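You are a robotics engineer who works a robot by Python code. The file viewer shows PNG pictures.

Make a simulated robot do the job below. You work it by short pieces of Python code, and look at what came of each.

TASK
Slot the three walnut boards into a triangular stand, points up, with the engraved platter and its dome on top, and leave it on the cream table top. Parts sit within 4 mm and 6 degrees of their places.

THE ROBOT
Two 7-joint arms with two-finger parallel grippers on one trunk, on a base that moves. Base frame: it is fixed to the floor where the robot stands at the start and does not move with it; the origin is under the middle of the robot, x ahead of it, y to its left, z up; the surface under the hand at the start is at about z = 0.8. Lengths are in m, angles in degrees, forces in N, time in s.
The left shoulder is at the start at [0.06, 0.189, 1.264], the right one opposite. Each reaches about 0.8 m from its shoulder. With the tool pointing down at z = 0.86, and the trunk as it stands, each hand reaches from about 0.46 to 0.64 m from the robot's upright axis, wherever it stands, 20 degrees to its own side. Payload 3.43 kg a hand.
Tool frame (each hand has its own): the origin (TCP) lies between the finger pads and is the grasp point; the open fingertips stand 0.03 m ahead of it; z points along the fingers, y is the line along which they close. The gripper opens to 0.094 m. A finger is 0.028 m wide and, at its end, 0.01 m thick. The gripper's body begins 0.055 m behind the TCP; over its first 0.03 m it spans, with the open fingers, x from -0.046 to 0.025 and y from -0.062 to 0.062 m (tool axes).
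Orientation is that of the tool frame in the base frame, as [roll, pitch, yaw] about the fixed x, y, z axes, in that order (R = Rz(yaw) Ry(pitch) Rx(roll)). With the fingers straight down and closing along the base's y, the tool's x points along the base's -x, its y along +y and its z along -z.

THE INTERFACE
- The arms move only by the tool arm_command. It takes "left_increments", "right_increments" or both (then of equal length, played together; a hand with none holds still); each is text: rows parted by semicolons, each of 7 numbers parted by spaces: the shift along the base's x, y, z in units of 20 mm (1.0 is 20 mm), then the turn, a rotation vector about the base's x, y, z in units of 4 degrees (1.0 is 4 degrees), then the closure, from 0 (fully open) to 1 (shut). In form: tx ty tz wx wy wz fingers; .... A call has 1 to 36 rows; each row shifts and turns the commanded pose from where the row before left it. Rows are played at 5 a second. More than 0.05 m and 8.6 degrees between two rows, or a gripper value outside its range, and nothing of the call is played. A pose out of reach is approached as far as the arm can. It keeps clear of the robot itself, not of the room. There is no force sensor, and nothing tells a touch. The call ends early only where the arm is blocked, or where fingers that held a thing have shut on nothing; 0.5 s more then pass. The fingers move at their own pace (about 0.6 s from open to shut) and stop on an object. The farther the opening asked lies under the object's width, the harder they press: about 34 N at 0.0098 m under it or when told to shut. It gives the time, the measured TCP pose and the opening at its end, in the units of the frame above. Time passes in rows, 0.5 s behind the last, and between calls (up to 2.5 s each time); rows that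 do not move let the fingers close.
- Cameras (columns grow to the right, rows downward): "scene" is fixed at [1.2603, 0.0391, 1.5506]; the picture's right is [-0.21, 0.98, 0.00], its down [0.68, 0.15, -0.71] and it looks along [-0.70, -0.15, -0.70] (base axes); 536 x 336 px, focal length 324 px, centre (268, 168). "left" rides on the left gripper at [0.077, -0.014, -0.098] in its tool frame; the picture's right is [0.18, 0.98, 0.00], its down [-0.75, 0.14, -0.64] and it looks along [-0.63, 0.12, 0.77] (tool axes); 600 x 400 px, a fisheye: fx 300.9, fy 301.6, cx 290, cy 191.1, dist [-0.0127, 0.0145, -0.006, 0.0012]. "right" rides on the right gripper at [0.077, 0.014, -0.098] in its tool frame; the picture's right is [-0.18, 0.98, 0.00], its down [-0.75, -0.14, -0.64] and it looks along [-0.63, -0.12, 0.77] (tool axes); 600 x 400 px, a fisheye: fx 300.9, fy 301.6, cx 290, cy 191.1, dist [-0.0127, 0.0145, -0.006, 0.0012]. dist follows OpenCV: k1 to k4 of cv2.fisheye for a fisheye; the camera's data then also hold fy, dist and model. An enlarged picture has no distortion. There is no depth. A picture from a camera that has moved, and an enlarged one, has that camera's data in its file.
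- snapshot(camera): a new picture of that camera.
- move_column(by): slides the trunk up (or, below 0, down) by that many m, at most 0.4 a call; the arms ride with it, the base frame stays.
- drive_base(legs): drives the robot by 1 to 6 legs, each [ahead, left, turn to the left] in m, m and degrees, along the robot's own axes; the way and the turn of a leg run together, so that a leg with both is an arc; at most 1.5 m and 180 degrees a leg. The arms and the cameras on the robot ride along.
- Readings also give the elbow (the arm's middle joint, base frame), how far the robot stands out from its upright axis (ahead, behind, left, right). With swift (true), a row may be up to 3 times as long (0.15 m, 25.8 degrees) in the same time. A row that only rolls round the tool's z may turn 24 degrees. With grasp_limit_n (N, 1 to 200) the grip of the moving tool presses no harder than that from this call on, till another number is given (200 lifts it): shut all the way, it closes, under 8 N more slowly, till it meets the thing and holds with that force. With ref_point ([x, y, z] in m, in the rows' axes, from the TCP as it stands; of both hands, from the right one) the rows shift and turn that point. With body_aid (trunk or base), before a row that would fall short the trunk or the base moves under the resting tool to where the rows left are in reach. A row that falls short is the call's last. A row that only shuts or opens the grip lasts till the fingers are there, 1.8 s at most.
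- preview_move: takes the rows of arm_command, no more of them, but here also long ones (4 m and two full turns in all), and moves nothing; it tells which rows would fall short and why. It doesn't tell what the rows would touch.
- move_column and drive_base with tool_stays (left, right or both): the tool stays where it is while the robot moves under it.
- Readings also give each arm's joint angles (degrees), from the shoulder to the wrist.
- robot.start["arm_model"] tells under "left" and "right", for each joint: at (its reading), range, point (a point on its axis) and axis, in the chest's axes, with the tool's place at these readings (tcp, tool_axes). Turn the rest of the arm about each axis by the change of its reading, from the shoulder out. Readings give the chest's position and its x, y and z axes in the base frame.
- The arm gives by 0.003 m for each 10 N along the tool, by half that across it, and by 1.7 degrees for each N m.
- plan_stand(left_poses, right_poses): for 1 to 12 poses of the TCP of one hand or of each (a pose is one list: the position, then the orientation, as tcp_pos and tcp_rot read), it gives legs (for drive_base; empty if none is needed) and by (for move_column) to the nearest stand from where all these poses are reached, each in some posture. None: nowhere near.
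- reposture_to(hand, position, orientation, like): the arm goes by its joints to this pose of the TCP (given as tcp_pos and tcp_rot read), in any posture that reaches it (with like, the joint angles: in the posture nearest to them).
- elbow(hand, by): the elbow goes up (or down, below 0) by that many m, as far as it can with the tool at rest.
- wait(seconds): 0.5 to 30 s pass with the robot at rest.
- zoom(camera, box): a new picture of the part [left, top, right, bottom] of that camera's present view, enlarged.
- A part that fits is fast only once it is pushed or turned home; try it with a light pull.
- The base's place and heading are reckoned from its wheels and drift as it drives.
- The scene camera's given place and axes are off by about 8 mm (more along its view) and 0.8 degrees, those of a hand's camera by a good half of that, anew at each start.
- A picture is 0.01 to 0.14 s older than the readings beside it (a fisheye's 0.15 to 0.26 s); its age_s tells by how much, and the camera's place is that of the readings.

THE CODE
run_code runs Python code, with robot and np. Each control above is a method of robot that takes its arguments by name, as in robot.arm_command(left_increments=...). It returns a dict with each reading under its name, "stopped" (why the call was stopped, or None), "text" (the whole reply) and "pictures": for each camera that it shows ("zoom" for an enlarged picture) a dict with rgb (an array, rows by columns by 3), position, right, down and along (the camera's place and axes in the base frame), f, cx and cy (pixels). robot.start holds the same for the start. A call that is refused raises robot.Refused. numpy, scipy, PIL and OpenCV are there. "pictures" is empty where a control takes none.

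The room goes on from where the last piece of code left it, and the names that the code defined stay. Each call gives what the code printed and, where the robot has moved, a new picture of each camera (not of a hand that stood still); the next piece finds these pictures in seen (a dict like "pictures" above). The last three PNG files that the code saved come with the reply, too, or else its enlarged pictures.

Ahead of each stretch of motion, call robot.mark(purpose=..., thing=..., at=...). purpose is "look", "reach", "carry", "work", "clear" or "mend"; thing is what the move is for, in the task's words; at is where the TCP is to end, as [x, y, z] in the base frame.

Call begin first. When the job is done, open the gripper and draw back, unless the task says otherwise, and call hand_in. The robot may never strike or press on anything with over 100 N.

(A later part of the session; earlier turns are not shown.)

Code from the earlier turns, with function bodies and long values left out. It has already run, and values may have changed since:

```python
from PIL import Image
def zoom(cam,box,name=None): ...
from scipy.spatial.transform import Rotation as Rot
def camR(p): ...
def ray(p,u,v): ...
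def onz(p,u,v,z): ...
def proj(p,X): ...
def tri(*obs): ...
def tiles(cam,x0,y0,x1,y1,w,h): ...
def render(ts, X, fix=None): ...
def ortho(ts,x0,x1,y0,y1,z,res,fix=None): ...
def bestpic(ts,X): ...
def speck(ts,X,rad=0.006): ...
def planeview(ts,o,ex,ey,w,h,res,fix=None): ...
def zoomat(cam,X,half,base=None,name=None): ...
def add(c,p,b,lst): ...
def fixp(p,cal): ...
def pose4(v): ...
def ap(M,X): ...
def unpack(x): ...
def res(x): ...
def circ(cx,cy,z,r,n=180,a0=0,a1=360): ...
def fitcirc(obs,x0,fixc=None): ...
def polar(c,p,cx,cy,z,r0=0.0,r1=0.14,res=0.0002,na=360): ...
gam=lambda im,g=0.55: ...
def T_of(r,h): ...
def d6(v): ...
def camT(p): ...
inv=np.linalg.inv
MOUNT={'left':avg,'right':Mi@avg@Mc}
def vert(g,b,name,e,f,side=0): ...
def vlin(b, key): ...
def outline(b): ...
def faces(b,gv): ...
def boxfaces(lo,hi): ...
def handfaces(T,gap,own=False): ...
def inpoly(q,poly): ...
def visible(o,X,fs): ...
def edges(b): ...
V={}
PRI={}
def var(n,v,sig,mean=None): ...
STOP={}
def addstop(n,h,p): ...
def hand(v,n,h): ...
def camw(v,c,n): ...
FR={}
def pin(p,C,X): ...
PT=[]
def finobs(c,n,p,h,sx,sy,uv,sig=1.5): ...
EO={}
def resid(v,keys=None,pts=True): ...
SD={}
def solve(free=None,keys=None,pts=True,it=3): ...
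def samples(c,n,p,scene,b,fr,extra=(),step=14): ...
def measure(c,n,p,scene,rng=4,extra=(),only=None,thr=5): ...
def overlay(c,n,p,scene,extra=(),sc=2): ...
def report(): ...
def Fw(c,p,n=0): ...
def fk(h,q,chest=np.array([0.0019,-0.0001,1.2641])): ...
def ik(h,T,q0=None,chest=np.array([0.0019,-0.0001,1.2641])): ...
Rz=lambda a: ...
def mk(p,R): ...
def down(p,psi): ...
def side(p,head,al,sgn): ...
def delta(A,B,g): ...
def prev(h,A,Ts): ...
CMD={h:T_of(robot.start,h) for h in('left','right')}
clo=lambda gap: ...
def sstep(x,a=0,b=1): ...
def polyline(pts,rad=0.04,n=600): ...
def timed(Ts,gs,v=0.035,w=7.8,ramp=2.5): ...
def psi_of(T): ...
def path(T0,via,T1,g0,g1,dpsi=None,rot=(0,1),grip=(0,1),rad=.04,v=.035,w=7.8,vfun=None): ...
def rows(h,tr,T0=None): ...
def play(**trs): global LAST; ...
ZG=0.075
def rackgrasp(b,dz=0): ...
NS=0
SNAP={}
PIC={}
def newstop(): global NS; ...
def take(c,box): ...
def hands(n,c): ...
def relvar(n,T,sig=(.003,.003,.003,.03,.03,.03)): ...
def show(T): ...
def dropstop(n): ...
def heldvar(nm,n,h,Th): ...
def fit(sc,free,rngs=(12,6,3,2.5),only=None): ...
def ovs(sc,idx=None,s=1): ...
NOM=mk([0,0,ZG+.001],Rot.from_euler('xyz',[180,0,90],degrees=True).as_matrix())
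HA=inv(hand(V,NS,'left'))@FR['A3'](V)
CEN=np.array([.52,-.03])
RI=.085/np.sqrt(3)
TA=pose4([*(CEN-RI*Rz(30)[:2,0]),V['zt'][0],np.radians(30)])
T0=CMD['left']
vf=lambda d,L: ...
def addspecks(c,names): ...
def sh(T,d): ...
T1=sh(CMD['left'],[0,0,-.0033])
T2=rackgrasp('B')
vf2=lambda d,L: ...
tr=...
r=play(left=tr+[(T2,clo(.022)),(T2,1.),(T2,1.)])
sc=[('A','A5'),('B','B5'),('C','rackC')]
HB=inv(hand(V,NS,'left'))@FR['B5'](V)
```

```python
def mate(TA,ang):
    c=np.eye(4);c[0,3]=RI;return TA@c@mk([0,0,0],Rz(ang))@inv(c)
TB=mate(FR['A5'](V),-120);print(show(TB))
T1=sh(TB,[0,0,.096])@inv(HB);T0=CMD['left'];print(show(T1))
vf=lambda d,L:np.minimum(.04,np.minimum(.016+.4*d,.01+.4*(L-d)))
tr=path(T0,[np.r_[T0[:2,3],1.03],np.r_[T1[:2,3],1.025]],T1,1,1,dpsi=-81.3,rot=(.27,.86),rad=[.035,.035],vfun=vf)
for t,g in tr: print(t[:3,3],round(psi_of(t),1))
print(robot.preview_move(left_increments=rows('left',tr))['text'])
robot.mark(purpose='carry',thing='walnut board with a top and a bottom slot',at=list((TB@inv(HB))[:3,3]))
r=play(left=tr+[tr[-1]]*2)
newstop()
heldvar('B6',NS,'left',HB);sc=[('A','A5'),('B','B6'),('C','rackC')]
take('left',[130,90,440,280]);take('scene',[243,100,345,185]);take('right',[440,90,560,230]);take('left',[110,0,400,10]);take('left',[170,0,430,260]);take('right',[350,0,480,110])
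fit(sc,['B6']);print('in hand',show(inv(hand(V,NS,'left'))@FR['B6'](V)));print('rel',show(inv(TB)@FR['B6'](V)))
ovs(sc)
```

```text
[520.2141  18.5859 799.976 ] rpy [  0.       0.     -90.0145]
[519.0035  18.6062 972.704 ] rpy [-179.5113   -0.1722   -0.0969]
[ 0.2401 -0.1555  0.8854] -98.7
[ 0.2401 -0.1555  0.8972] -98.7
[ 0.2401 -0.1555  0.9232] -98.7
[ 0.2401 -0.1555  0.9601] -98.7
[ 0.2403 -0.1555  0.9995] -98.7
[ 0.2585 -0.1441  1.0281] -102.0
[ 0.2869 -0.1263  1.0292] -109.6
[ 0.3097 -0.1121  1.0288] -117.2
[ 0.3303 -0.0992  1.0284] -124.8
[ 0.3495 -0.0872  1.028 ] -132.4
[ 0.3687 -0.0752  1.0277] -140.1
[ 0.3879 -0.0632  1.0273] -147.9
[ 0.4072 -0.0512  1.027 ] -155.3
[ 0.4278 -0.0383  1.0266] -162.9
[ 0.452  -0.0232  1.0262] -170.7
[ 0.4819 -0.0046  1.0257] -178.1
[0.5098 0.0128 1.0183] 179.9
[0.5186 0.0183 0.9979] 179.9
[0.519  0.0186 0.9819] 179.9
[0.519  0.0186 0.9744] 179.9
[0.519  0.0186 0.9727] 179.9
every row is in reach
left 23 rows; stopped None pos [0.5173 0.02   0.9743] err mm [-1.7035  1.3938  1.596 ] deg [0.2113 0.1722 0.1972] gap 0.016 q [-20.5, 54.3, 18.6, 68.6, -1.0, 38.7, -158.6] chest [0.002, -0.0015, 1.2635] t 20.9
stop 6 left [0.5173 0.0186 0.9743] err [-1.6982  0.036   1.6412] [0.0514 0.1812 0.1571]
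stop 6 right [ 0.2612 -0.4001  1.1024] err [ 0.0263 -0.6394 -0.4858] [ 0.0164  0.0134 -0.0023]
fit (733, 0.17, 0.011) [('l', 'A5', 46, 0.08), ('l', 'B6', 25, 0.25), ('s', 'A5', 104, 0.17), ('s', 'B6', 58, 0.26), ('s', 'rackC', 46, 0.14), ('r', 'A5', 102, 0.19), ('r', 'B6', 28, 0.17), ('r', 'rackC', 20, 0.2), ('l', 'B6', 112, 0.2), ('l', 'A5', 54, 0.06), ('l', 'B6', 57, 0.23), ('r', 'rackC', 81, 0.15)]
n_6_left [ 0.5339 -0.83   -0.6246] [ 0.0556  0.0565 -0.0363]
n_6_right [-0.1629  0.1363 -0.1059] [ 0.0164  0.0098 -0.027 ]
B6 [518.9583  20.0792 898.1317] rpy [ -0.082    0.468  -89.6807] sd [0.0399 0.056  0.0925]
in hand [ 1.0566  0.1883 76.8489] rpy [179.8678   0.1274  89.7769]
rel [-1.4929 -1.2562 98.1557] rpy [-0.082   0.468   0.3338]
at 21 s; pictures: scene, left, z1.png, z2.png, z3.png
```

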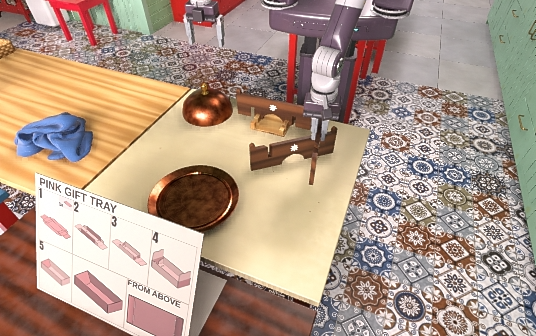

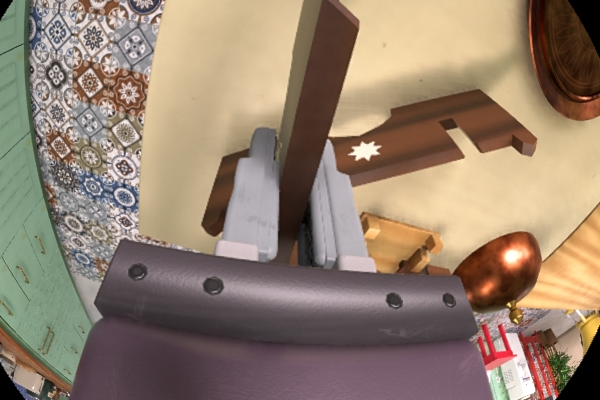

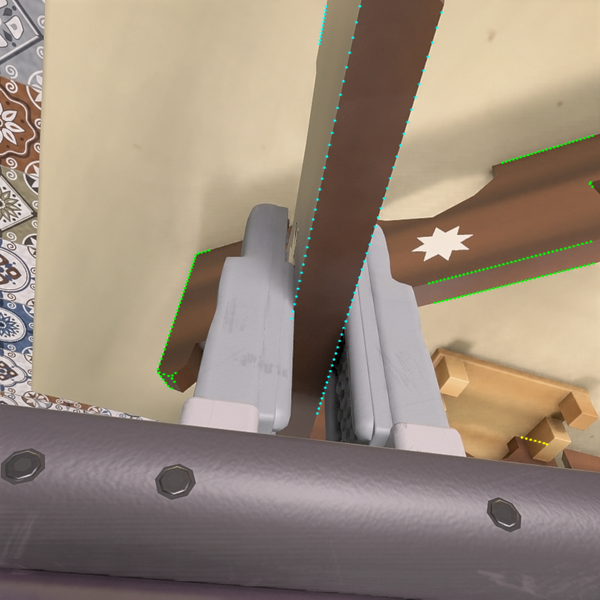

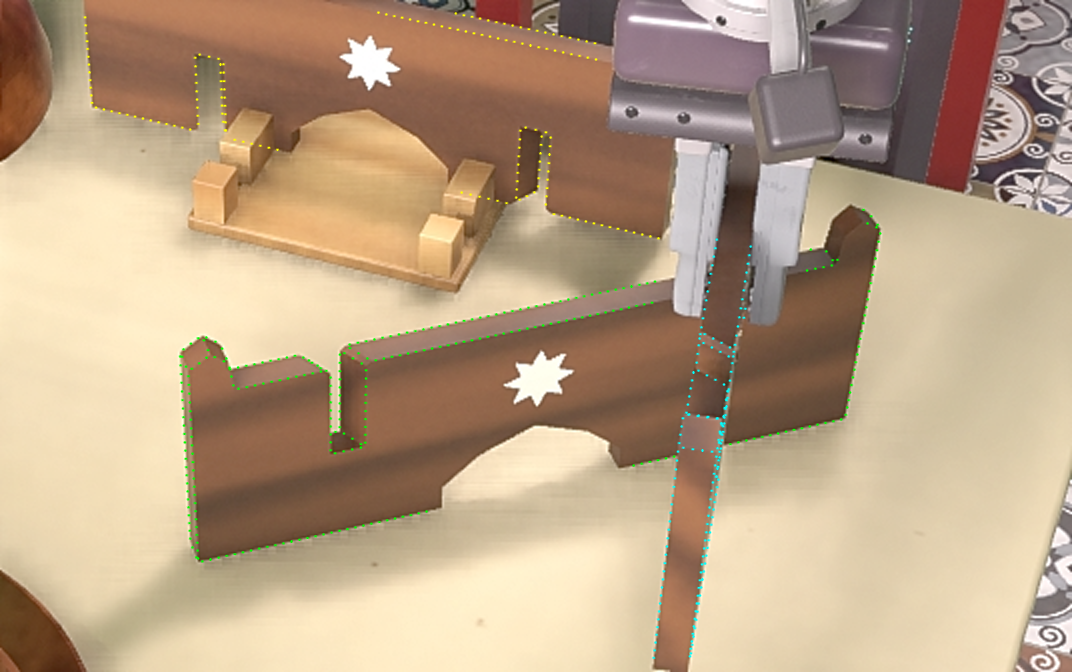

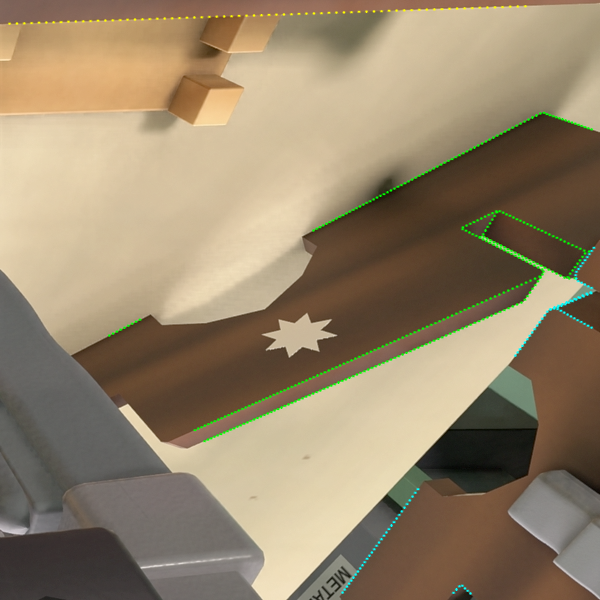

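```python
def corr(h,Tnow,Twant): return Twant@inv(Tnow)@CMD[h]
T1=corr('left',FR['B6'](V),sh(TB,[0,0,.096]))
tr=[(sh(T1,[0,0,-d]),1.) for d in (0,.002,.005,.01,.018,.028,.037,.043,.045)]
robot.mark(purpose='work',thing='walnut board with a top and a bottom slot',at=list(T1[:3,3]-[0,0,.096]))
r=play(left=tr+[tr[-1]])
HB=inv(hand(V,NS,'left'))@FR['B6'](V)
newstop()
heldvar('B7',NS,'left',HB);relvar('A7',FR['A5'](V),(.003,.003,.0001,.001,.02,.03));sc=[('A','A7'),('B','B7'),('C','rackC')]
take('left',[320,120,580,280]);take('scene',[243,105,345,195]);take('right',[460,80,560,180]);take('left',[110,0,400,10]);take('left',[170,0,430,260]);take('right',[350,0,480,110])
fit(sc,['A7','B7']);print('in hand',show(inv(hand(V,NS,'left'))@FR['B7'](V)));print('rel',show(inv(mate(FR['A7'](V),-120))@FR['B7'](V)))
ovs(sc)
```

```text
left 10 rows; stopped None pos [0.5192 0.0176 0.9275] err mm [-0.9442 -0.1219  1.9422] deg [0.2806 0.2556 0.0299] gap 0.016 q [-20.5, 61.4, 18.9, 64.0, -0.4, 35.7, -159.6] chest [0.002, -0.0016, 1.2635] t 23.2
stop 7 left [0.5185 0.0165 0.9276] err [-1.6166 -1.2319  2.0054] [ 0.1295  0.0568 -0.0413]
stop 7 right [ 0.2612 -0.4001  1.1024] err [ 0.0332 -0.6395 -0.4804] [ 0.0164  0.0094 -0.0024]
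fit (804, 0.17, 0.006) [('l', 'A7', 124, 0.09), ('l', 'B7', 10, 0.08), ('s', 'A7', 86, 0.24), ('s', 'B7', 51, 0.36), ('s', 'rackC', 31, 0.28), ('r', 'A7', 88, 0.12), ('r', 'B7', 45, 0.25), ('r', 'rackC', 80, 0.17), ('l', 'B7', 112, 0.2), ('l', 'A7', 39, 0.2), ('l', 'B7', 57, 0.21), ('r', 'rackC', 81, 0.14)]
n_7_left [ 0.848  -1.4473 -0.6378] [ 0.0435 -0.0675 -0.0689]
n_7_right [-0.1207  0.1002 -0.0469] [0.0115 0.0127 0.0014]
A7 [477.793  -55.0351 799.936 ] rpy [-0.0143 -0.0115 29.9261] sd [0.1065 0.0833 0.0722]
B7 [520.5538  18.0294 851.3459] rpy [ -0.0468   0.0908 -90.2043] sd [0.0429 0.058  0.0951]
in hand [ 0.9902  0.1509 76.8644] rpy [179.82     0.1024  89.8025]
rel [ 0.4985  0.1818 51.4057] rpy [-0.0639  0.0974 -0.1304]
at 23 s; pictures: scene, left, z1.png, z2.png, z3.png
```

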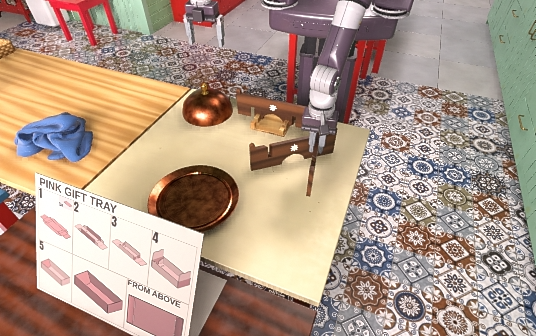

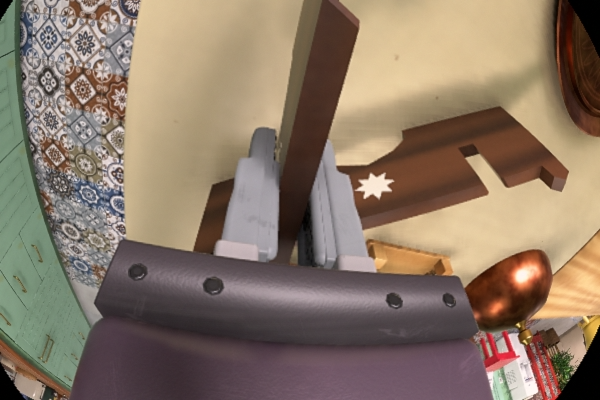

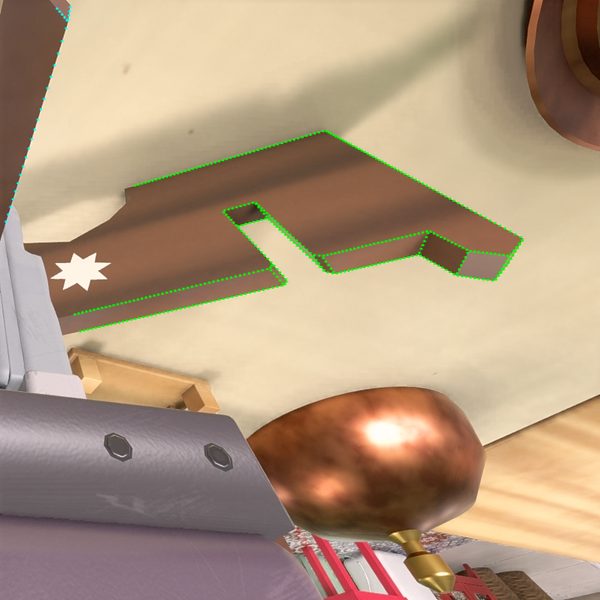

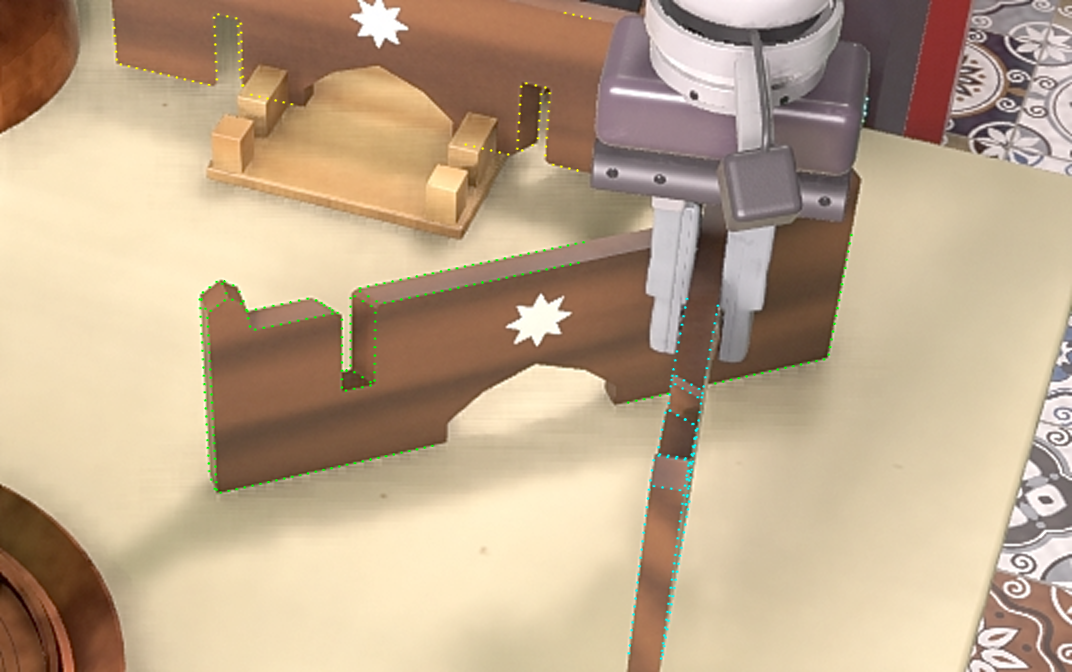

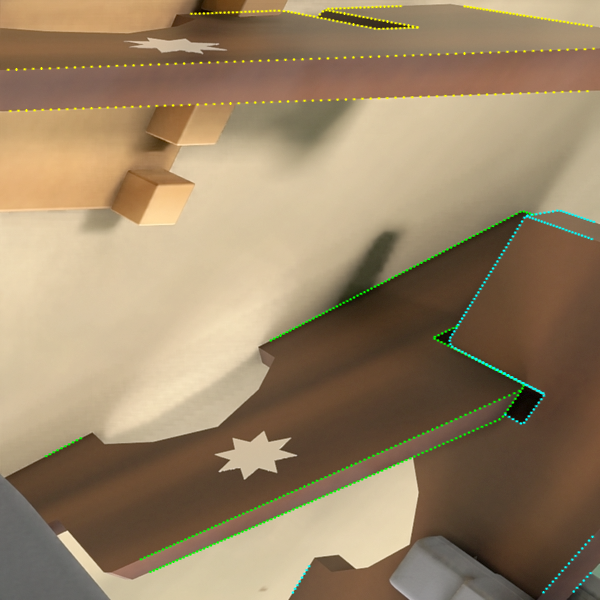

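```python
T1=sh(CMD['left'],[-.0001,.0003,0])
tr=[(sh(T1,[0,0,-d]),1.) for d in (.003,.007,.011,.017,.026,.035,.043,.049,.052,.054)]
r=play(left=tr+[tr[-1]])
newstop()
heldvar('B8',NS,'left',HB);relvar('A8',FR['A7'](V));sc=[('A','A8'),('B','B8'),('C','rackC')]
take('left',[320,120,595,300]);take('scene',[243,115,345,205]);take('right',[460,80,560,180]);take('left',[110,0,400,10]);take('left',[170,0,430,260]);take('right',[350,0,480,110])
fit(sc,['A8','B8']);print('in hand',show(inv(hand(V,NS,'left'))@FR['B8'](V)));print('rel',show(inv(mate(FR['A8'](V),-120))@FR['B8'](V)))
ovs(sc)
```

```text
left 11 rows; stopped None pos [0.5185 0.0172 0.8752] err mm [-1.5442 -0.8219  3.6422] deg [0.1798 0.1563 0.0298] gap 0.016 q [-20.5, 70.2, 18.3, 57.7, -0.4, 33.8, -159.6] chest [0.0017, -0.0021, 1.264] t 25.5
stop 8 left [0.5183 0.0175 0.876 ] err [-1.7908 -0.4779  4.4919] [0.1647 0.0533 0.0379]
stop 8 right [ 0.2607 -0.4001  1.1026] err [-0.5234 -0.5542 -0.3439] [ 0.0116 -0.0168 -0.0072]
fit (756, 0.15, 0.004) [('l', 'A8', 120, 0.09), ('l', 'B8', 12, 0.12), ('s', 'A8', 75, 0.17), ('s', 'B8', 50, 0.27), ('s', 'rackC', 13, 0.17), ('r', 'A8', 77, 0.12), ('r', 'B8', 73, 0.13), ('r', 'rackC', 80, 0.17), ('l', 'B8', 113, 0.17), ('l', 'A8', 9, 0.29), ('l', 'B8', 56, 0.22), ('r', 'rackC', 78, 0.15)]
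n_8_left [ 0.9611 -0.419  -0.6999] [ 0.0111 -0.0281 -0.0026]
n_8_right [-0.2999  0.062  -0.0655] [ 0.0066  0.0128 -0.0044]
A8 [477.8877 -55.0274 800.0042] rpy [-0.01   -0.1332 29.9337] sd [0.1179 0.0846 0.1113]
B8 [520.4636  18.1251 799.9438] rpy [  0.0179   0.1382 -90.2331] sd [0.0436 0.0594 0.0954]
in hand [ 1.0131  0.0843 76.8142] rpy [179.8424   0.058   89.8441]
rel [ 0.4106 -0.0091 -0.2238] rpy [-0.1023  0.0798 -0.167 ]
at 26 s; pictures: scene, left, z1.png, z2.png, z3.png
```

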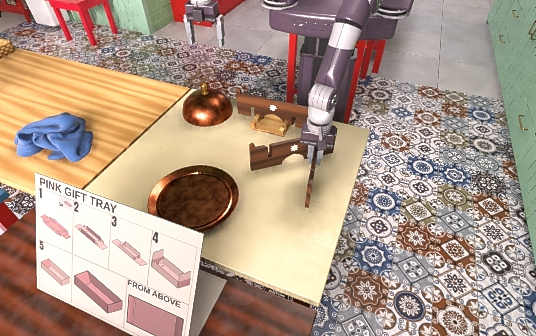

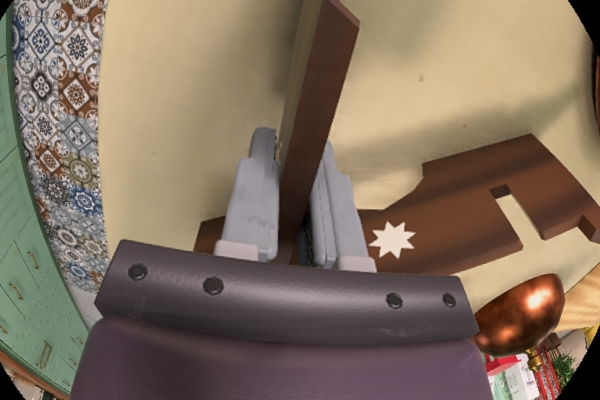

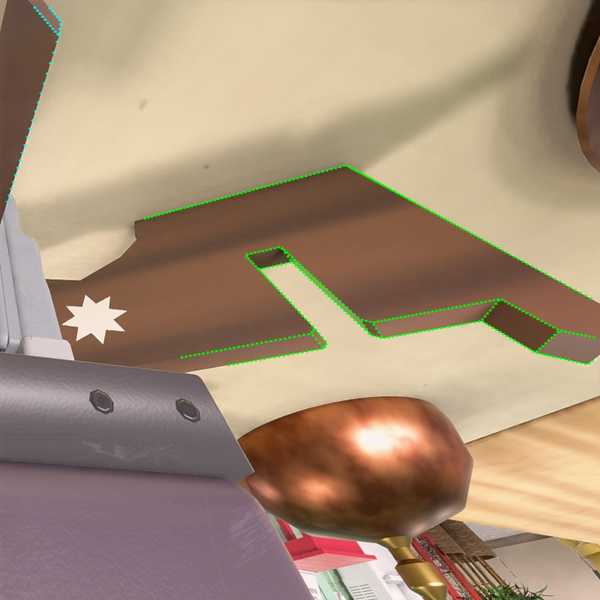

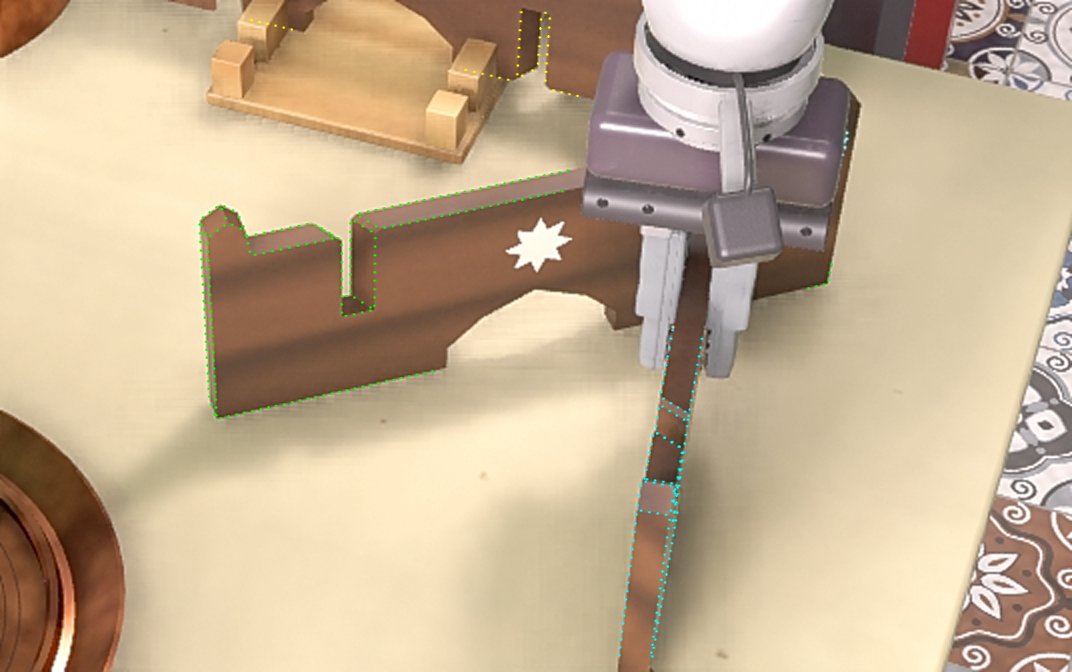

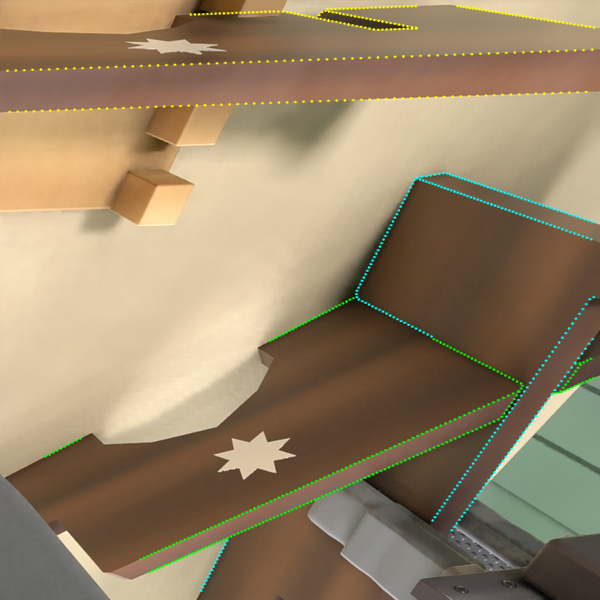

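```python
Thome=CMD['left'].copy()
robot.mark(purpose='work',thing='walnut board with a top and a bottom slot',at=list(Thome[:3,3]+[0,0,.008]))
r=play(left=[(sh(Thome,[0,0,d]),1.) for d in (.004,.008,.008)])
newstop()
heldvar('B9',NS,'left',HB);relvar('A9',FR['A8'](V));sc=[('A','A9'),('B','B9'),('C','rackC')]
take('left',[320,120,595,300]);take('scene',[243,115,345,205]);take('right',[460,80,560,180]);take('left',[110,0,400,10]);take('left',[170,0,430,260]);take('right',[350,0,480,110])
fit(sc,['A9','B9']);print('in hand',show(inv(hand(V,NS,'left'))@FR['B9'](V)));print('rel',show(inv(mate(FR['A9'](V),-120))@FR['B9'](V)))
ovs(sc,[2])
```

```text
left 3 rows; stopped None pos [0.5177 0.0172 0.881 ] err mm [-2.3442 -0.8219  1.4422] deg [0.2806 0.2556 0.0299] gap 0.016 q [-20.5, 68.8, 18.6, 58.8, -0.4, 33.7, -159.6] chest [0.003, -0.0016, 1.2638] t 26.4
stop 9 left [0.5169 0.0186 0.8822] err [-3.1221  0.6137  2.6888] [0.2557 0.0677 0.0111]
stop 9 right [ 0.261  -0.4002  1.1025] err [-0.152  -0.6551 -0.3663] [ 0.0149 -0.0008 -0.0121]
fit (757, 0.17, 0.007) [('l', 'A9', 123, 0.12), ('l', 'B9', 12, 0.14), ('s', 'A9', 76, 0.31), ('s', 'B9', 50, 0.29), ('s', 'rackC', 13, 0.16), ('r', 'A9', 73, 0.11), ('r', 'B9', 71, 0.14), ('r', 'rackC', 78, 0.2), ('l', 'B9', 112, 0.16), ('l', 'A9', 11, 0.17), ('l', 'B9', 57, 0.18), ('r', 'rackC', 81, 0.19)]
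n_9_left [1.6193 0.17   0.1934] [ 0.0108  0.0008 -0.0493]
n_9_right [-0.291  -0.0696  0.019 ] [-0.0253  0.0001 -0.015 ]
A9 [477.7709 -54.8387 800.3041] rpy [ 0.0428 -0.0824 29.98  ] sd [0.1189 0.0889 0.1131]
B9 [519.8204  18.7561 805.1385] rpy [  0.0397   0.2563 -90.2438] sd [0.0437 0.0603 0.0953]
in hand [ 1.0239  0.0758 76.9236] rpy [179.85     0.0304  89.8748]
rel [-0.0039 -0.4721  4.6971] rpy [-0.01    0.1778 -0.224 ]
at 26 s; pictures: scene, left, z1.png
```

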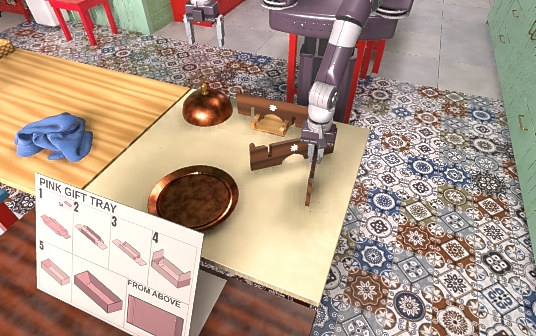

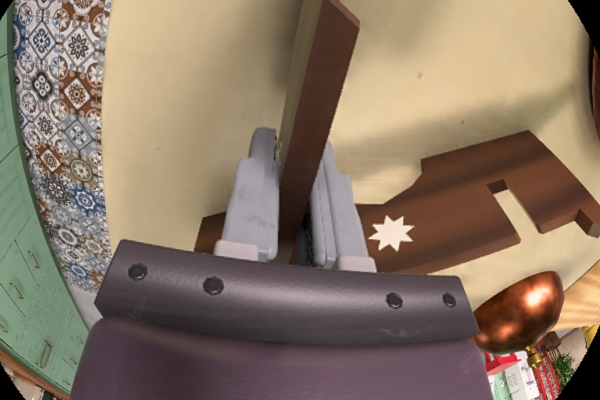

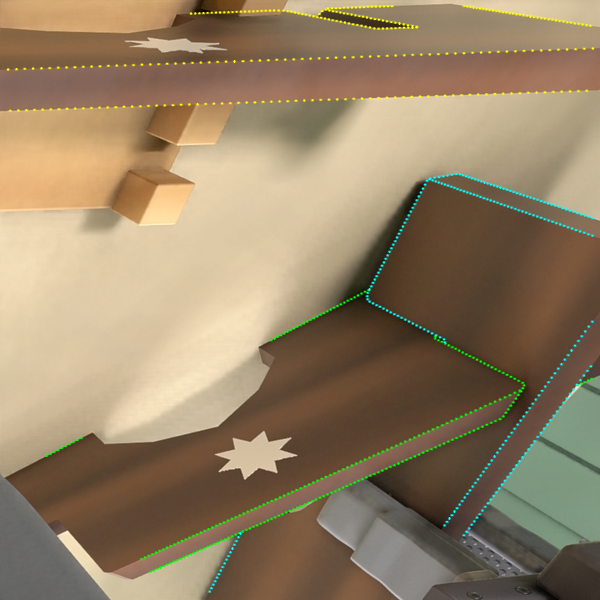

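```python
robot.mark(purpose='work',thing='walnut board with a top and a bottom slot',at=list(Thome[:3,3]+[0,0,.003]))
r=play(left=[(sh(Thome,[0,0,d]),1.) for d in (.004,0,-.003,-.006,-.006)])
def meas2(prevA):
    newstop();a,b=f'A{NS}',f'B{NS}'
    heldvar(b,NS,'left',HB);relvar(a,FR[prevA](V));sc=[('A',a),('B',b),('C','rackC')]
    take('left',[320,120,595,300]);take('scene',[243,115,345,205]);take('right',[460,80,560,180]);take('left',[110,0,400,10]);take('left',[170,0,430,260]);take('right',[350,0,480,110])
    fit(sc,[a,b]);print('in hand',show(inv(hand(V,NS,'left'))@FR[b](V)));print('rel',show(inv(mate(FR[a](V),-120))@FR[b](V)));return sc
sc=meas2('A8')
r=play(left=[(sh(Thome,[0,0,d]),1.) for d in (0,.006,.006)])
sc=meas2('A8');ovs(sc,[2])
```

```text
left 5 rows; stopped None pos [0.5193 0.0182 0.8763] err mm [-0.7442  0.1781 10.7422] deg [0.1806 0.2563 0.0297] gap 0.016 q [-20.4, 70.8, 18.0, 57.1, -0.3, 34.2, -159.7] chest [-0.0007, -0.0018, 1.2633] t 27.4
stop 10 left [0.5185 0.0164 0.8766] err [-1.5562 -1.6383 11.0017] [ 0.2124  0.1438 -0.0054]
stop 10 right [ 0.2602 -0.3997  1.1022] err [-0.9606 -0.1616 -0.7444] [ 0.085   0.1183 -0.0317]
fit (760, 0.16, 0.004) [('l', 'A10', 120, 0.12), ('l', 'B10', 12, 0.14), ('s', 'A10', 76, 0.2), ('s', 'B10', 50, 0.4), ('s', 'rackC', 13, 0.17), ('r', 'A10', 75, 0.14), ('r', 'B10', 74, 0.19), ('r', 'rackC', 83, 0.14), ('l', 'B10', 111, 0.18), ('l', 'A10', 9, 0.18), ('l', 'B10', 56, 0.21), ('r', 'rackC', 81, 0.11)]
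n_10_left [ 0.7108 -1.4191 -0.2207] [ 0.023   0.0035 -0.0505]
n_10_right [-0.2257 -0.2625 -0.1824] [ 0.0438 -0.1184 -0.0333]
A10 [477.5478 -55.1104 799.9684] rpy [ 0.0337 -0.0171 30.0186] sd [0.1188 0.0867 0.1108]
B10 [520.4354  18.11   799.9665] rpy [ -0.001    0.2518 -90.258 ] sd [0.044  0.0596 0.0953]
in hand [ 1.0688  0.0207 76.8239] rpy [179.8825   0.0034  89.8737]
rel [ 0.4057  0.4115 -0.0486] rpy [ 0.0013  0.2141 -0.2767]
left 3 rows; stopped None pos [0.5189 0.019  0.88  ] err mm [-1.1442  0.9781  2.4422] deg [0.2798 0.1556 0.0301] gap 0.016 q [-20.4, 69.1, 18.6, 58.5, -0.4, 33.6, -159.6] chest [0.0022, -0.0011, 1.2634] t 28.3
stop 11 left [0.5185 0.0186 0.8809] err [-1.5105  0.5575  3.3596] [ 0.1149  0.1687 -0.0521]
stop 11 right [ 0.2597 -0.3994  1.1033] err [-1.5462  0.0976  0.4254] [-0.0046  0.1582 -0.097 ]
fit (756, 0.18, 0.005) [('l', 'A11', 123, 0.14), ('l', 'B11', 12, 0.15), ('s', 'A11', 77, 0.32), ('s', 'B11', 50, 0.45), ('s', 'rackC', 13, 0.17), ('r', 'A11', 73, 0.13), ('r', 'B11', 72, 0.16), ('r', 'rackC', 74, 0.19), ('l', 'B11', 112, 0.17), ('l', 'A11', 10, 0.14), ('l', 'B11', 57, 0.21), ('r', 'rackC', 83, 0.19)]
n_11_left [ 1.1611 -0.4449  0.3012] [ 0.0433  0.0441 -0.1115]
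n_11_right [-1.839  -0.8537 -0.0948] [ 0.0378 -0.1736 -0.0724]
A11 [478.1223 -54.6979 800.4617] rpy [-0.0368  0.0317 29.822 ] sd [0.1189 0.0895 0.1128]
B11 [520.875   19.1876 803.7927] rpy [ -0.0295   0.1603 -90.2289] sd [0.0439 0.0603 0.0947]
in hand [ 0.9975  0.0587 76.829 ] rpy [179.8377   0.0173  89.8591]
rel [-0.4031  0.0225  3.3994] rpy [-0.0205  0.208  -0.0509]
at 28 s; pictures: scene, z1.png
```

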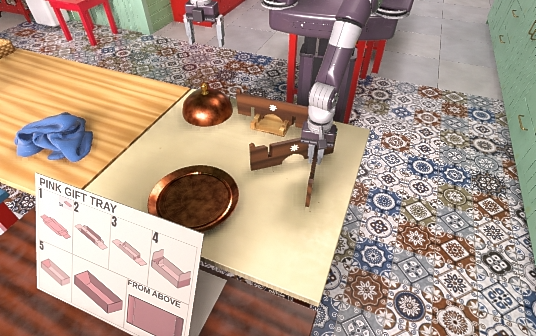

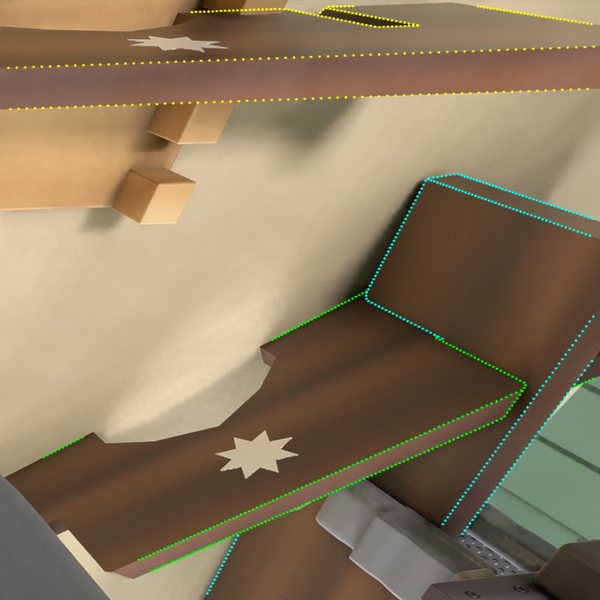

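```python
T1=sh(Thome,[0,-.0003,.0005])
r=play(left=[(T1,1.)])
robot.mark(purpose='clear',thing='walnut board with a top and a bottom slot',at=list(T1[:3,3]+[0,0,.08]))
r=play(left=[(T1,clo(.034))])
assert r['left_finger_gap']>.028
T2=rackgrasp('C');T2[:3,3]+=[.0005,0,-.001]
tr=path(T1,[np.r_[T1[:2,3],.98],np.r_[T2[:2,3],.985]],T2,clo(.034),clo(.034),dpsi=81.5,rot=(.16,.8),rad=[.045,.04],vfun=vf2)
robot.mark(purpose='reach',thing='walnut board with two bottom slots',at=list(T2[:3,3]))
r=play(left=tr+[(T2,clo(.022)),(T2,1.),(T2,1.)])
def addstop(n,h,p):
    STOP[n,h]=camT(p)@inv(MOUNT[h]);var(f'n_{n}_{h}',np.zeros(6),[.001]*3+[np.radians(.12)]*3)
newstop()
def flatvar(n,T):
    var(n,[*T[:2,3],np.arctan2(T[1,0],T[0,0])],[.005,.005,.05]);FR[n]=lambda v:pose4([*v[n][:2],v['zt'][0],v[n][2]])
flatvar('A12',FR['A10'](V));flatvar('B12',FR['B10'](V))
heldvar('C12',NS,'left',NOM);sc=[('A','A12'),('B','B12'),('C','C12')]
take('left',[110,0,400,10]);take('scene',[243,120,345,205]);take('right',[430,110,560,240]);take('left',[170,0,430,260]);take('scene',[225,70,325,145]);take('right',[350,0,480,110]);take('left',[440,20,600,200])
fit(sc,['A12','B12','C12']);HC=inv(hand(V,NS,'left'))@FR['C12'](V);print('in hand',show(HC));print('rel',show(inv(mate(FR['A12'](V),-120))@FR['B12'](V)))
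ovs(sc)
```

```text
left 1 rows; stopped None pos [0.518  0.0191 0.8769] err mm [-2.0442  1.3781  4.8422] deg [0.1806 0.2563 0.0297] gap 0.016 q [-20.4, 70.1, 18.4, 57.8, -0.4, 33.7, -159.7] chest [0.0018, -0.0011, 1.2636] t 28.9
left 1 rows; stopped None pos [0.5195 0.0192 0.874 ] err mm [-0.5442  1.4781  1.9422] deg [0.2813 0.3556 0.0296] gap 0.034 q [-20.4, 70.4, 18.4, 57.6, -0.4, 33.7, -159.6] chest [0.0025, -0.0012, 1.2634] t 29.4
left 23 rows; stopped None pos [ 0.2841 -0.1615  0.8841] err mm [-0.7176  0.5534  2.0421] deg [0.2278 0.1677 0.0733] gap 0.0158 q [-57.4, 57.3, 25.9, 78.1, 0.2, 18.7, -41.3] chest [0.0018, -0.0024, 1.2656] t 34.8
stop 12 left [ 0.2839 -0.1616  0.884 ] err [-0.8725  0.432   1.9349] [0.2719 0.1156 0.0417]
stop 12 right [ 0.2598 -0.3995  1.103 ] err [-1.3964 -0.0347  0.0757] [ 0.021   0.1903 -0.0793]
fit (848, 0.15, 0.008) [('l', 'C12', 52, 0.11), ('s', 'A12', 134, 0.13), ('s', 'B12', 86, 0.28), ('s', 'C12', 17, 0.22), ('r', 'A12', 40, 0.08), ('r', 'B12', 81, 0.19), ('l', 'C12', 30, 0.11), ('s', 'A12', 55, 0.13), ('s', 'B12', 32, 0.24), ('s', 'C12', 129, 0.22), ('r', 'C12', 75, 0.15), ('l', 'A12', 59, 0.15), ('l', 'C12', 58, 0.17)]
n_12_left [-0.8363  0.2356 -0.4944] [-0.0865 -0.0316 -0.0648]
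n_12_right [-1.3488 -0.5823  0.2794] [ 0.0275 -0.1713 -0.1168]
A12 [477.8399 -54.7443 799.976 ] rpy [ 0.      0.     29.8395] sd [0.0798 0.0597 0.7131]
B12 [520.252   18.9641 799.976 ] rpy [  0.       0.     -90.2492] sd [0.1416 0.0585 0.5221]
C12 [ 283.873  -162.0898  808.0288] rpy [-0.0187  0.1377 -8.6428] sd [0.0527 0.056  0.1718]
in hand [ 0.0712 -0.1461 76.4551] rpy [179.7614  -0.0689  90.0766]
rel [-0.2147 -0.2946  0.    ] rpy [ 0.      0.     -0.0887]
at 35 s; pictures: scene, left, z1.png, z2.png, z3.png
```

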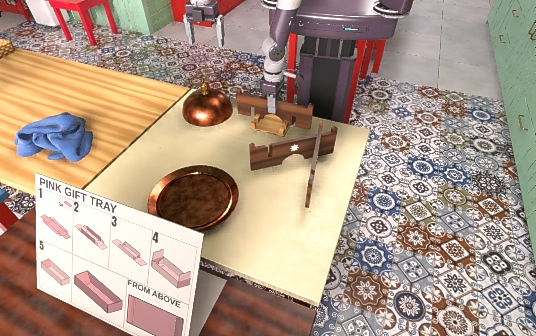

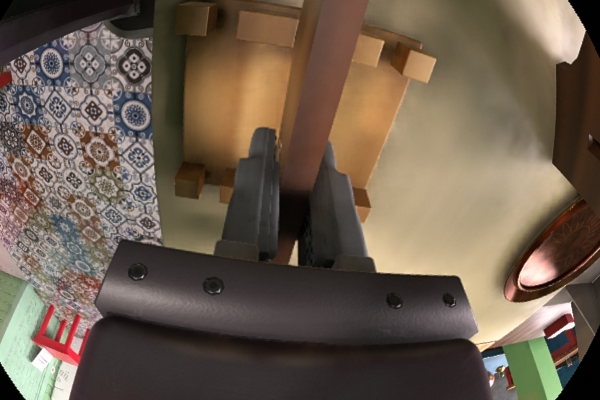

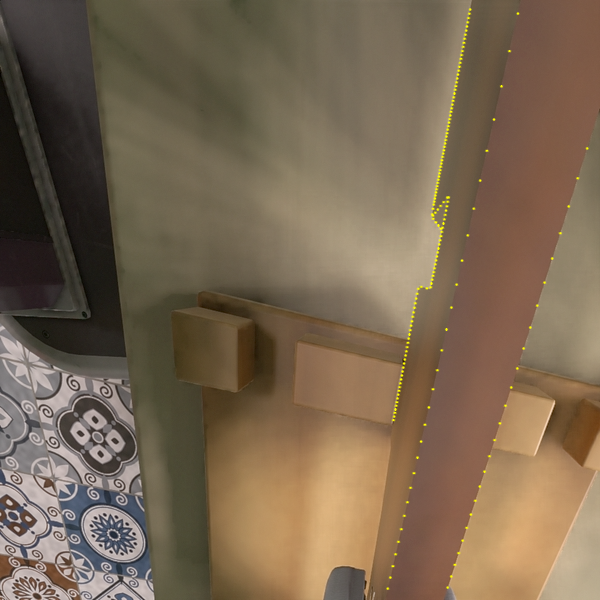

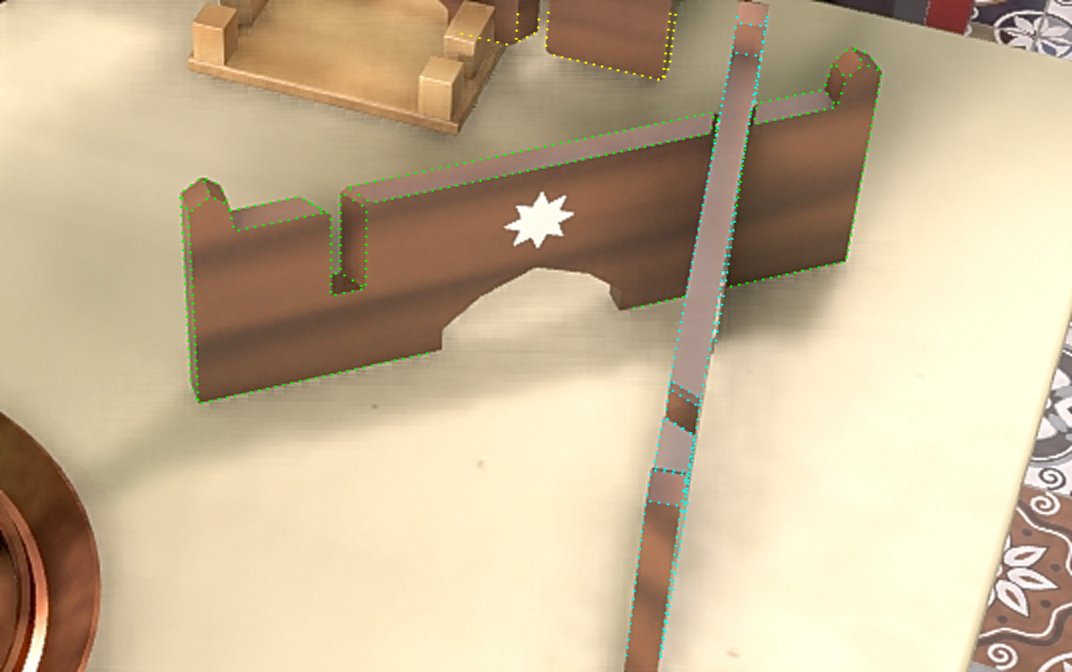

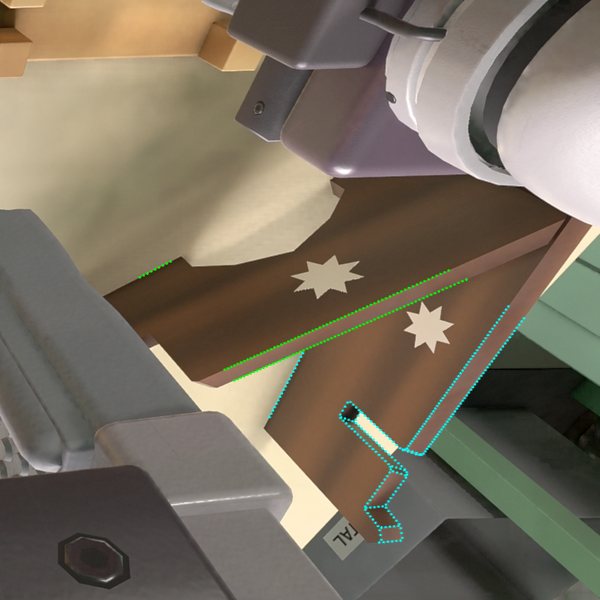

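```python
def avgT(A,B): return mk((A[:3,3]+B[:3,3])/2,Rot.from_matrix([A[:3,:3],B[:3,:3]]).mean().as_matrix())
TC=avgT(mate(FR['A12'](V),120),mate(FR['B12'](V),-120));print(show(TC))
T1=sh(TC,[0,0,.096])@inv(HC);T0=CMD['left'];print(show(T1))
tr=path(T0,[np.r_[T0[:2,3],1.025],np.r_[T1[:2,3],1.025]],T1,1,1,dpsi=158.5,rot=(.25,.87),rad=[.035,.035],vfun=vf,w=8.2)
print(len(tr))
r=robot.preview_move(left_increments=rows('left',tr+[(sh(T1,[0,0,-.05]),1.),(sh(T1,[0,0,-.105]),1.)]));print(r['text'])
for dz in(0,-.05,-.1):
  for z in(.05,0,-.05,-.1): print(dz,z,ik('left',sh(T1,[0,0,z]),[-26,70,10,60,0,40,86],np.array([0.0019,-0.0001,1.2641+dz])))
```

```text
[562.6355 -54.9073 799.976 ] rpy [  0.       0.     149.7951]
[562.7846 -54.5435 972.4303] rpy [ 179.9307   -0.2385 -120.1283]
29
every row is in reach
0 0.05 (array([-26.,  74., -12.,  63.,   0.,  54.,  86.]), 5.1)
0 0 (array([-26.,  82., -12.,  56.,   0.,  54.,  86.]), 0.9)
0 -0.05 (array([-26.,  86.,  -3.,  43.,   0.,  54.,  86.]), 0.0)
0 -0.1 (array([-26., 100., -12.,  38.,   0.,  54.,  86.]), 1.9)
-0.05 0.05 (array([-26.,  67., -12.,  68.,   0.,  54.,  86.]), 11.8)
-0.05 0 (array([-26.,  74., -12.,  63.,   0.,  54.,  86.]), 5.1)
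-0.05 -0.05 (array([-26.,  82., -12.,  56.,   0.,  54.,  86.]), 0.9)
-0.05 -0.1 (array([-26.,  86.,  -3.,  43.,   0.,  54.,  86.]), 0.0)
-0.1 0.05 (array([-26.,  60., -12.,  72.,   0.,  54.,  86.]), 20.7)
-0.1 0 (array([-26.,  67., -12.,  68.,   0.,  54.,  86.]), 11.8)
-0.1 -0.05 (array([-26.,  74., -12.,  63.,   0.,  54.,  86.]), 5.1)
-0.1 -0.1 (array([-26.,  82., -12.,  56.,   0.,  54.,  86.]), 0.9)
at 35 s; pictures: scene
```

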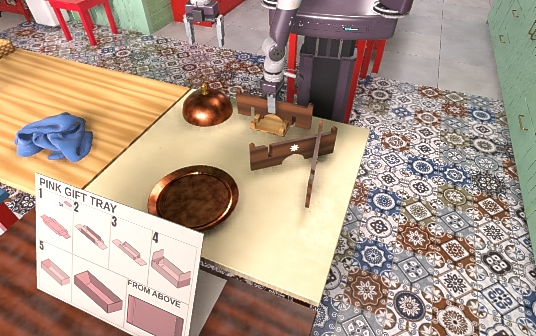

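```python
tr=path(T0,[np.r_[T0[:2,3],1.02],np.r_[T1[:2,3],1.008]],T1,1,1,dpsi=158.5,rot=(.25,.9),rad=[.035,.022],vfun=vf,w=8.2)
robot.mark(purpose='carry',thing='walnut board with two bottom slots',at=list((TC@inv(HC))[:3,3]))
r=play(left=tr+[tr[-1]]*2)
newstop()
heldvar('C13',NS,'left',HC);sc=[('A','A12'),('B','B12'),('C','C13')]
take('left',[60,0,360,260]);take('scene',[238,112,345,205]);take('right',[430,110,560,240]);take('left',[110,0,400,10]);take('left',[0,0,200,200]);take('right',[400,180,520,300])
fit(sc,['C13']);HC=inv(hand(V,NS,'left'))@FR['C13'](V);print('in hand',show(HC));print('rel',show(inv(TC)@FR['C13'](V)))
ovs(sc)
```

```text
Traceback (most recent call last):
  File "code29", line 4, in <module>
    r=play(left=tr+[tr[-1]]*2)
  File "code14", line 37, in play
    r=robot.arm_command(**{h+'_increments':rows(h,tr) for h,tr in trs.items() if h in CMD},**{k:v for k,v in trs.items() if k not in CMD});LAST=r
Refused: row 15 steps farther than a row can; nothing moved
at 35 s; pictures: scene
```

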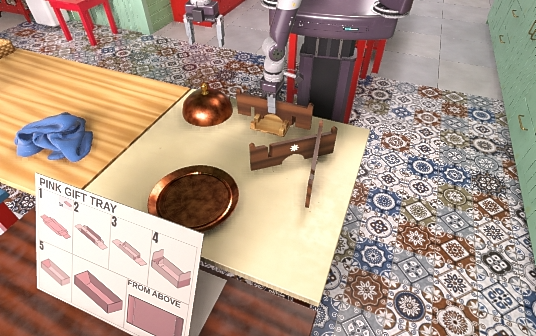

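```python
tr=path(T0,[np.r_[T0[:2,3],1.02],np.r_[T1[:2,3],1.008]],T1,1,1,dpsi=158.5,rot=(.25,.9),rad=[.035,.022],vfun=vf,w=7.9)
robot.mark(purpose='carry',thing='walnut board with two bottom slots',at=list((TC@inv(HC))[:3,3]))
r=play(left=tr+[tr[-1]]*2)
newstop()
heldvar('C13',NS,'left',HC);sc=[('A','A12'),('B','B12'),('C','C13')]
take('left',[60,0,360,260]);take('scene',[238,112,345,205]);take('right',[430,110,560,240]);take('left',[110,0,400,10]);take('left',[0,0,200,200]);take('right',[400,180,520,300])
fit(sc,['C13']);HC=inv(hand(V,NS,'left'))@FR['C13'](V);print('in hand',show(HC));print('rel',show(inv(TC)@FR['C13'](V)))
ovs(sc)
```

```text
left 31 rows; stopped None pos [ 0.5612 -0.0549  0.9748] err mm [-1.5846 -0.3565  2.3697] deg [ 0.0849 -0.1295 -0.0715] gap 0.0158 q [-25.8, 74.8, 1.8, 49.5, 0.2, 53.8, 85.5] chest [0.0027, -0.0026, 1.2666] t 41.3
stop 13 left [ 0.561 -0.054  0.975] err [-1.773   0.5011  2.5279] [-0.0354 -0.0785 -0.0744]
stop 13 right [ 0.261  -0.4009  1.1016] err [-0.2296 -1.3936 -1.2846] [ 0.0435  0.0817 -0.1516]
fit (795, 0.23, 0.013) [('l', 'A12', 33, 0.41), ('l', 'B12', 17, 0.19), ('l', 'C13', 44, 0.18), ('s', 'A12', 98, 0.3), ('s', 'B12', 75, 0.24), ('s', 'C13', 94, 0.17), ('r', 'A12', 53, 0.16), ('r', 'B12', 99, 0.21), ('r', 'C13', 30, 0.1), ('l', 'A12', 104, 0.38), ('l', 'C13', 56, 0.11), ('l', 'A12', 38, 0.27), ('l', 'B12', 4, 0.19), ('l', 'C13', 5, 0.33), ('r', 'A12', 18, 0.25), ('r', 'B12', 24, 0.17), ('r', 'C13', 3, 0.18)]
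n_13_left [ 0.6985 -0.8501 -0.3354] [ 0.0032 -0.2169 -0.0369]
n_13_right [-0.7523  1.5479 -1.4178] [ 0.0514 -0.0621 -0.1727]
C13 [561.4034 -55.3719 898.7269] rpy [  0.0468   0.065  149.8278] sd [0.0519 0.059  0.1578]
in hand [ 0.2378 -0.1312 76.5698] rpy [-179.966    -0.0454   90.0061]
rel [ 0.8311  1.0214 98.7509] rpy [0.0468 0.065  0.0327]
at 41 s; pictures: scene, left, z1.png, z2.png, z3.png
```

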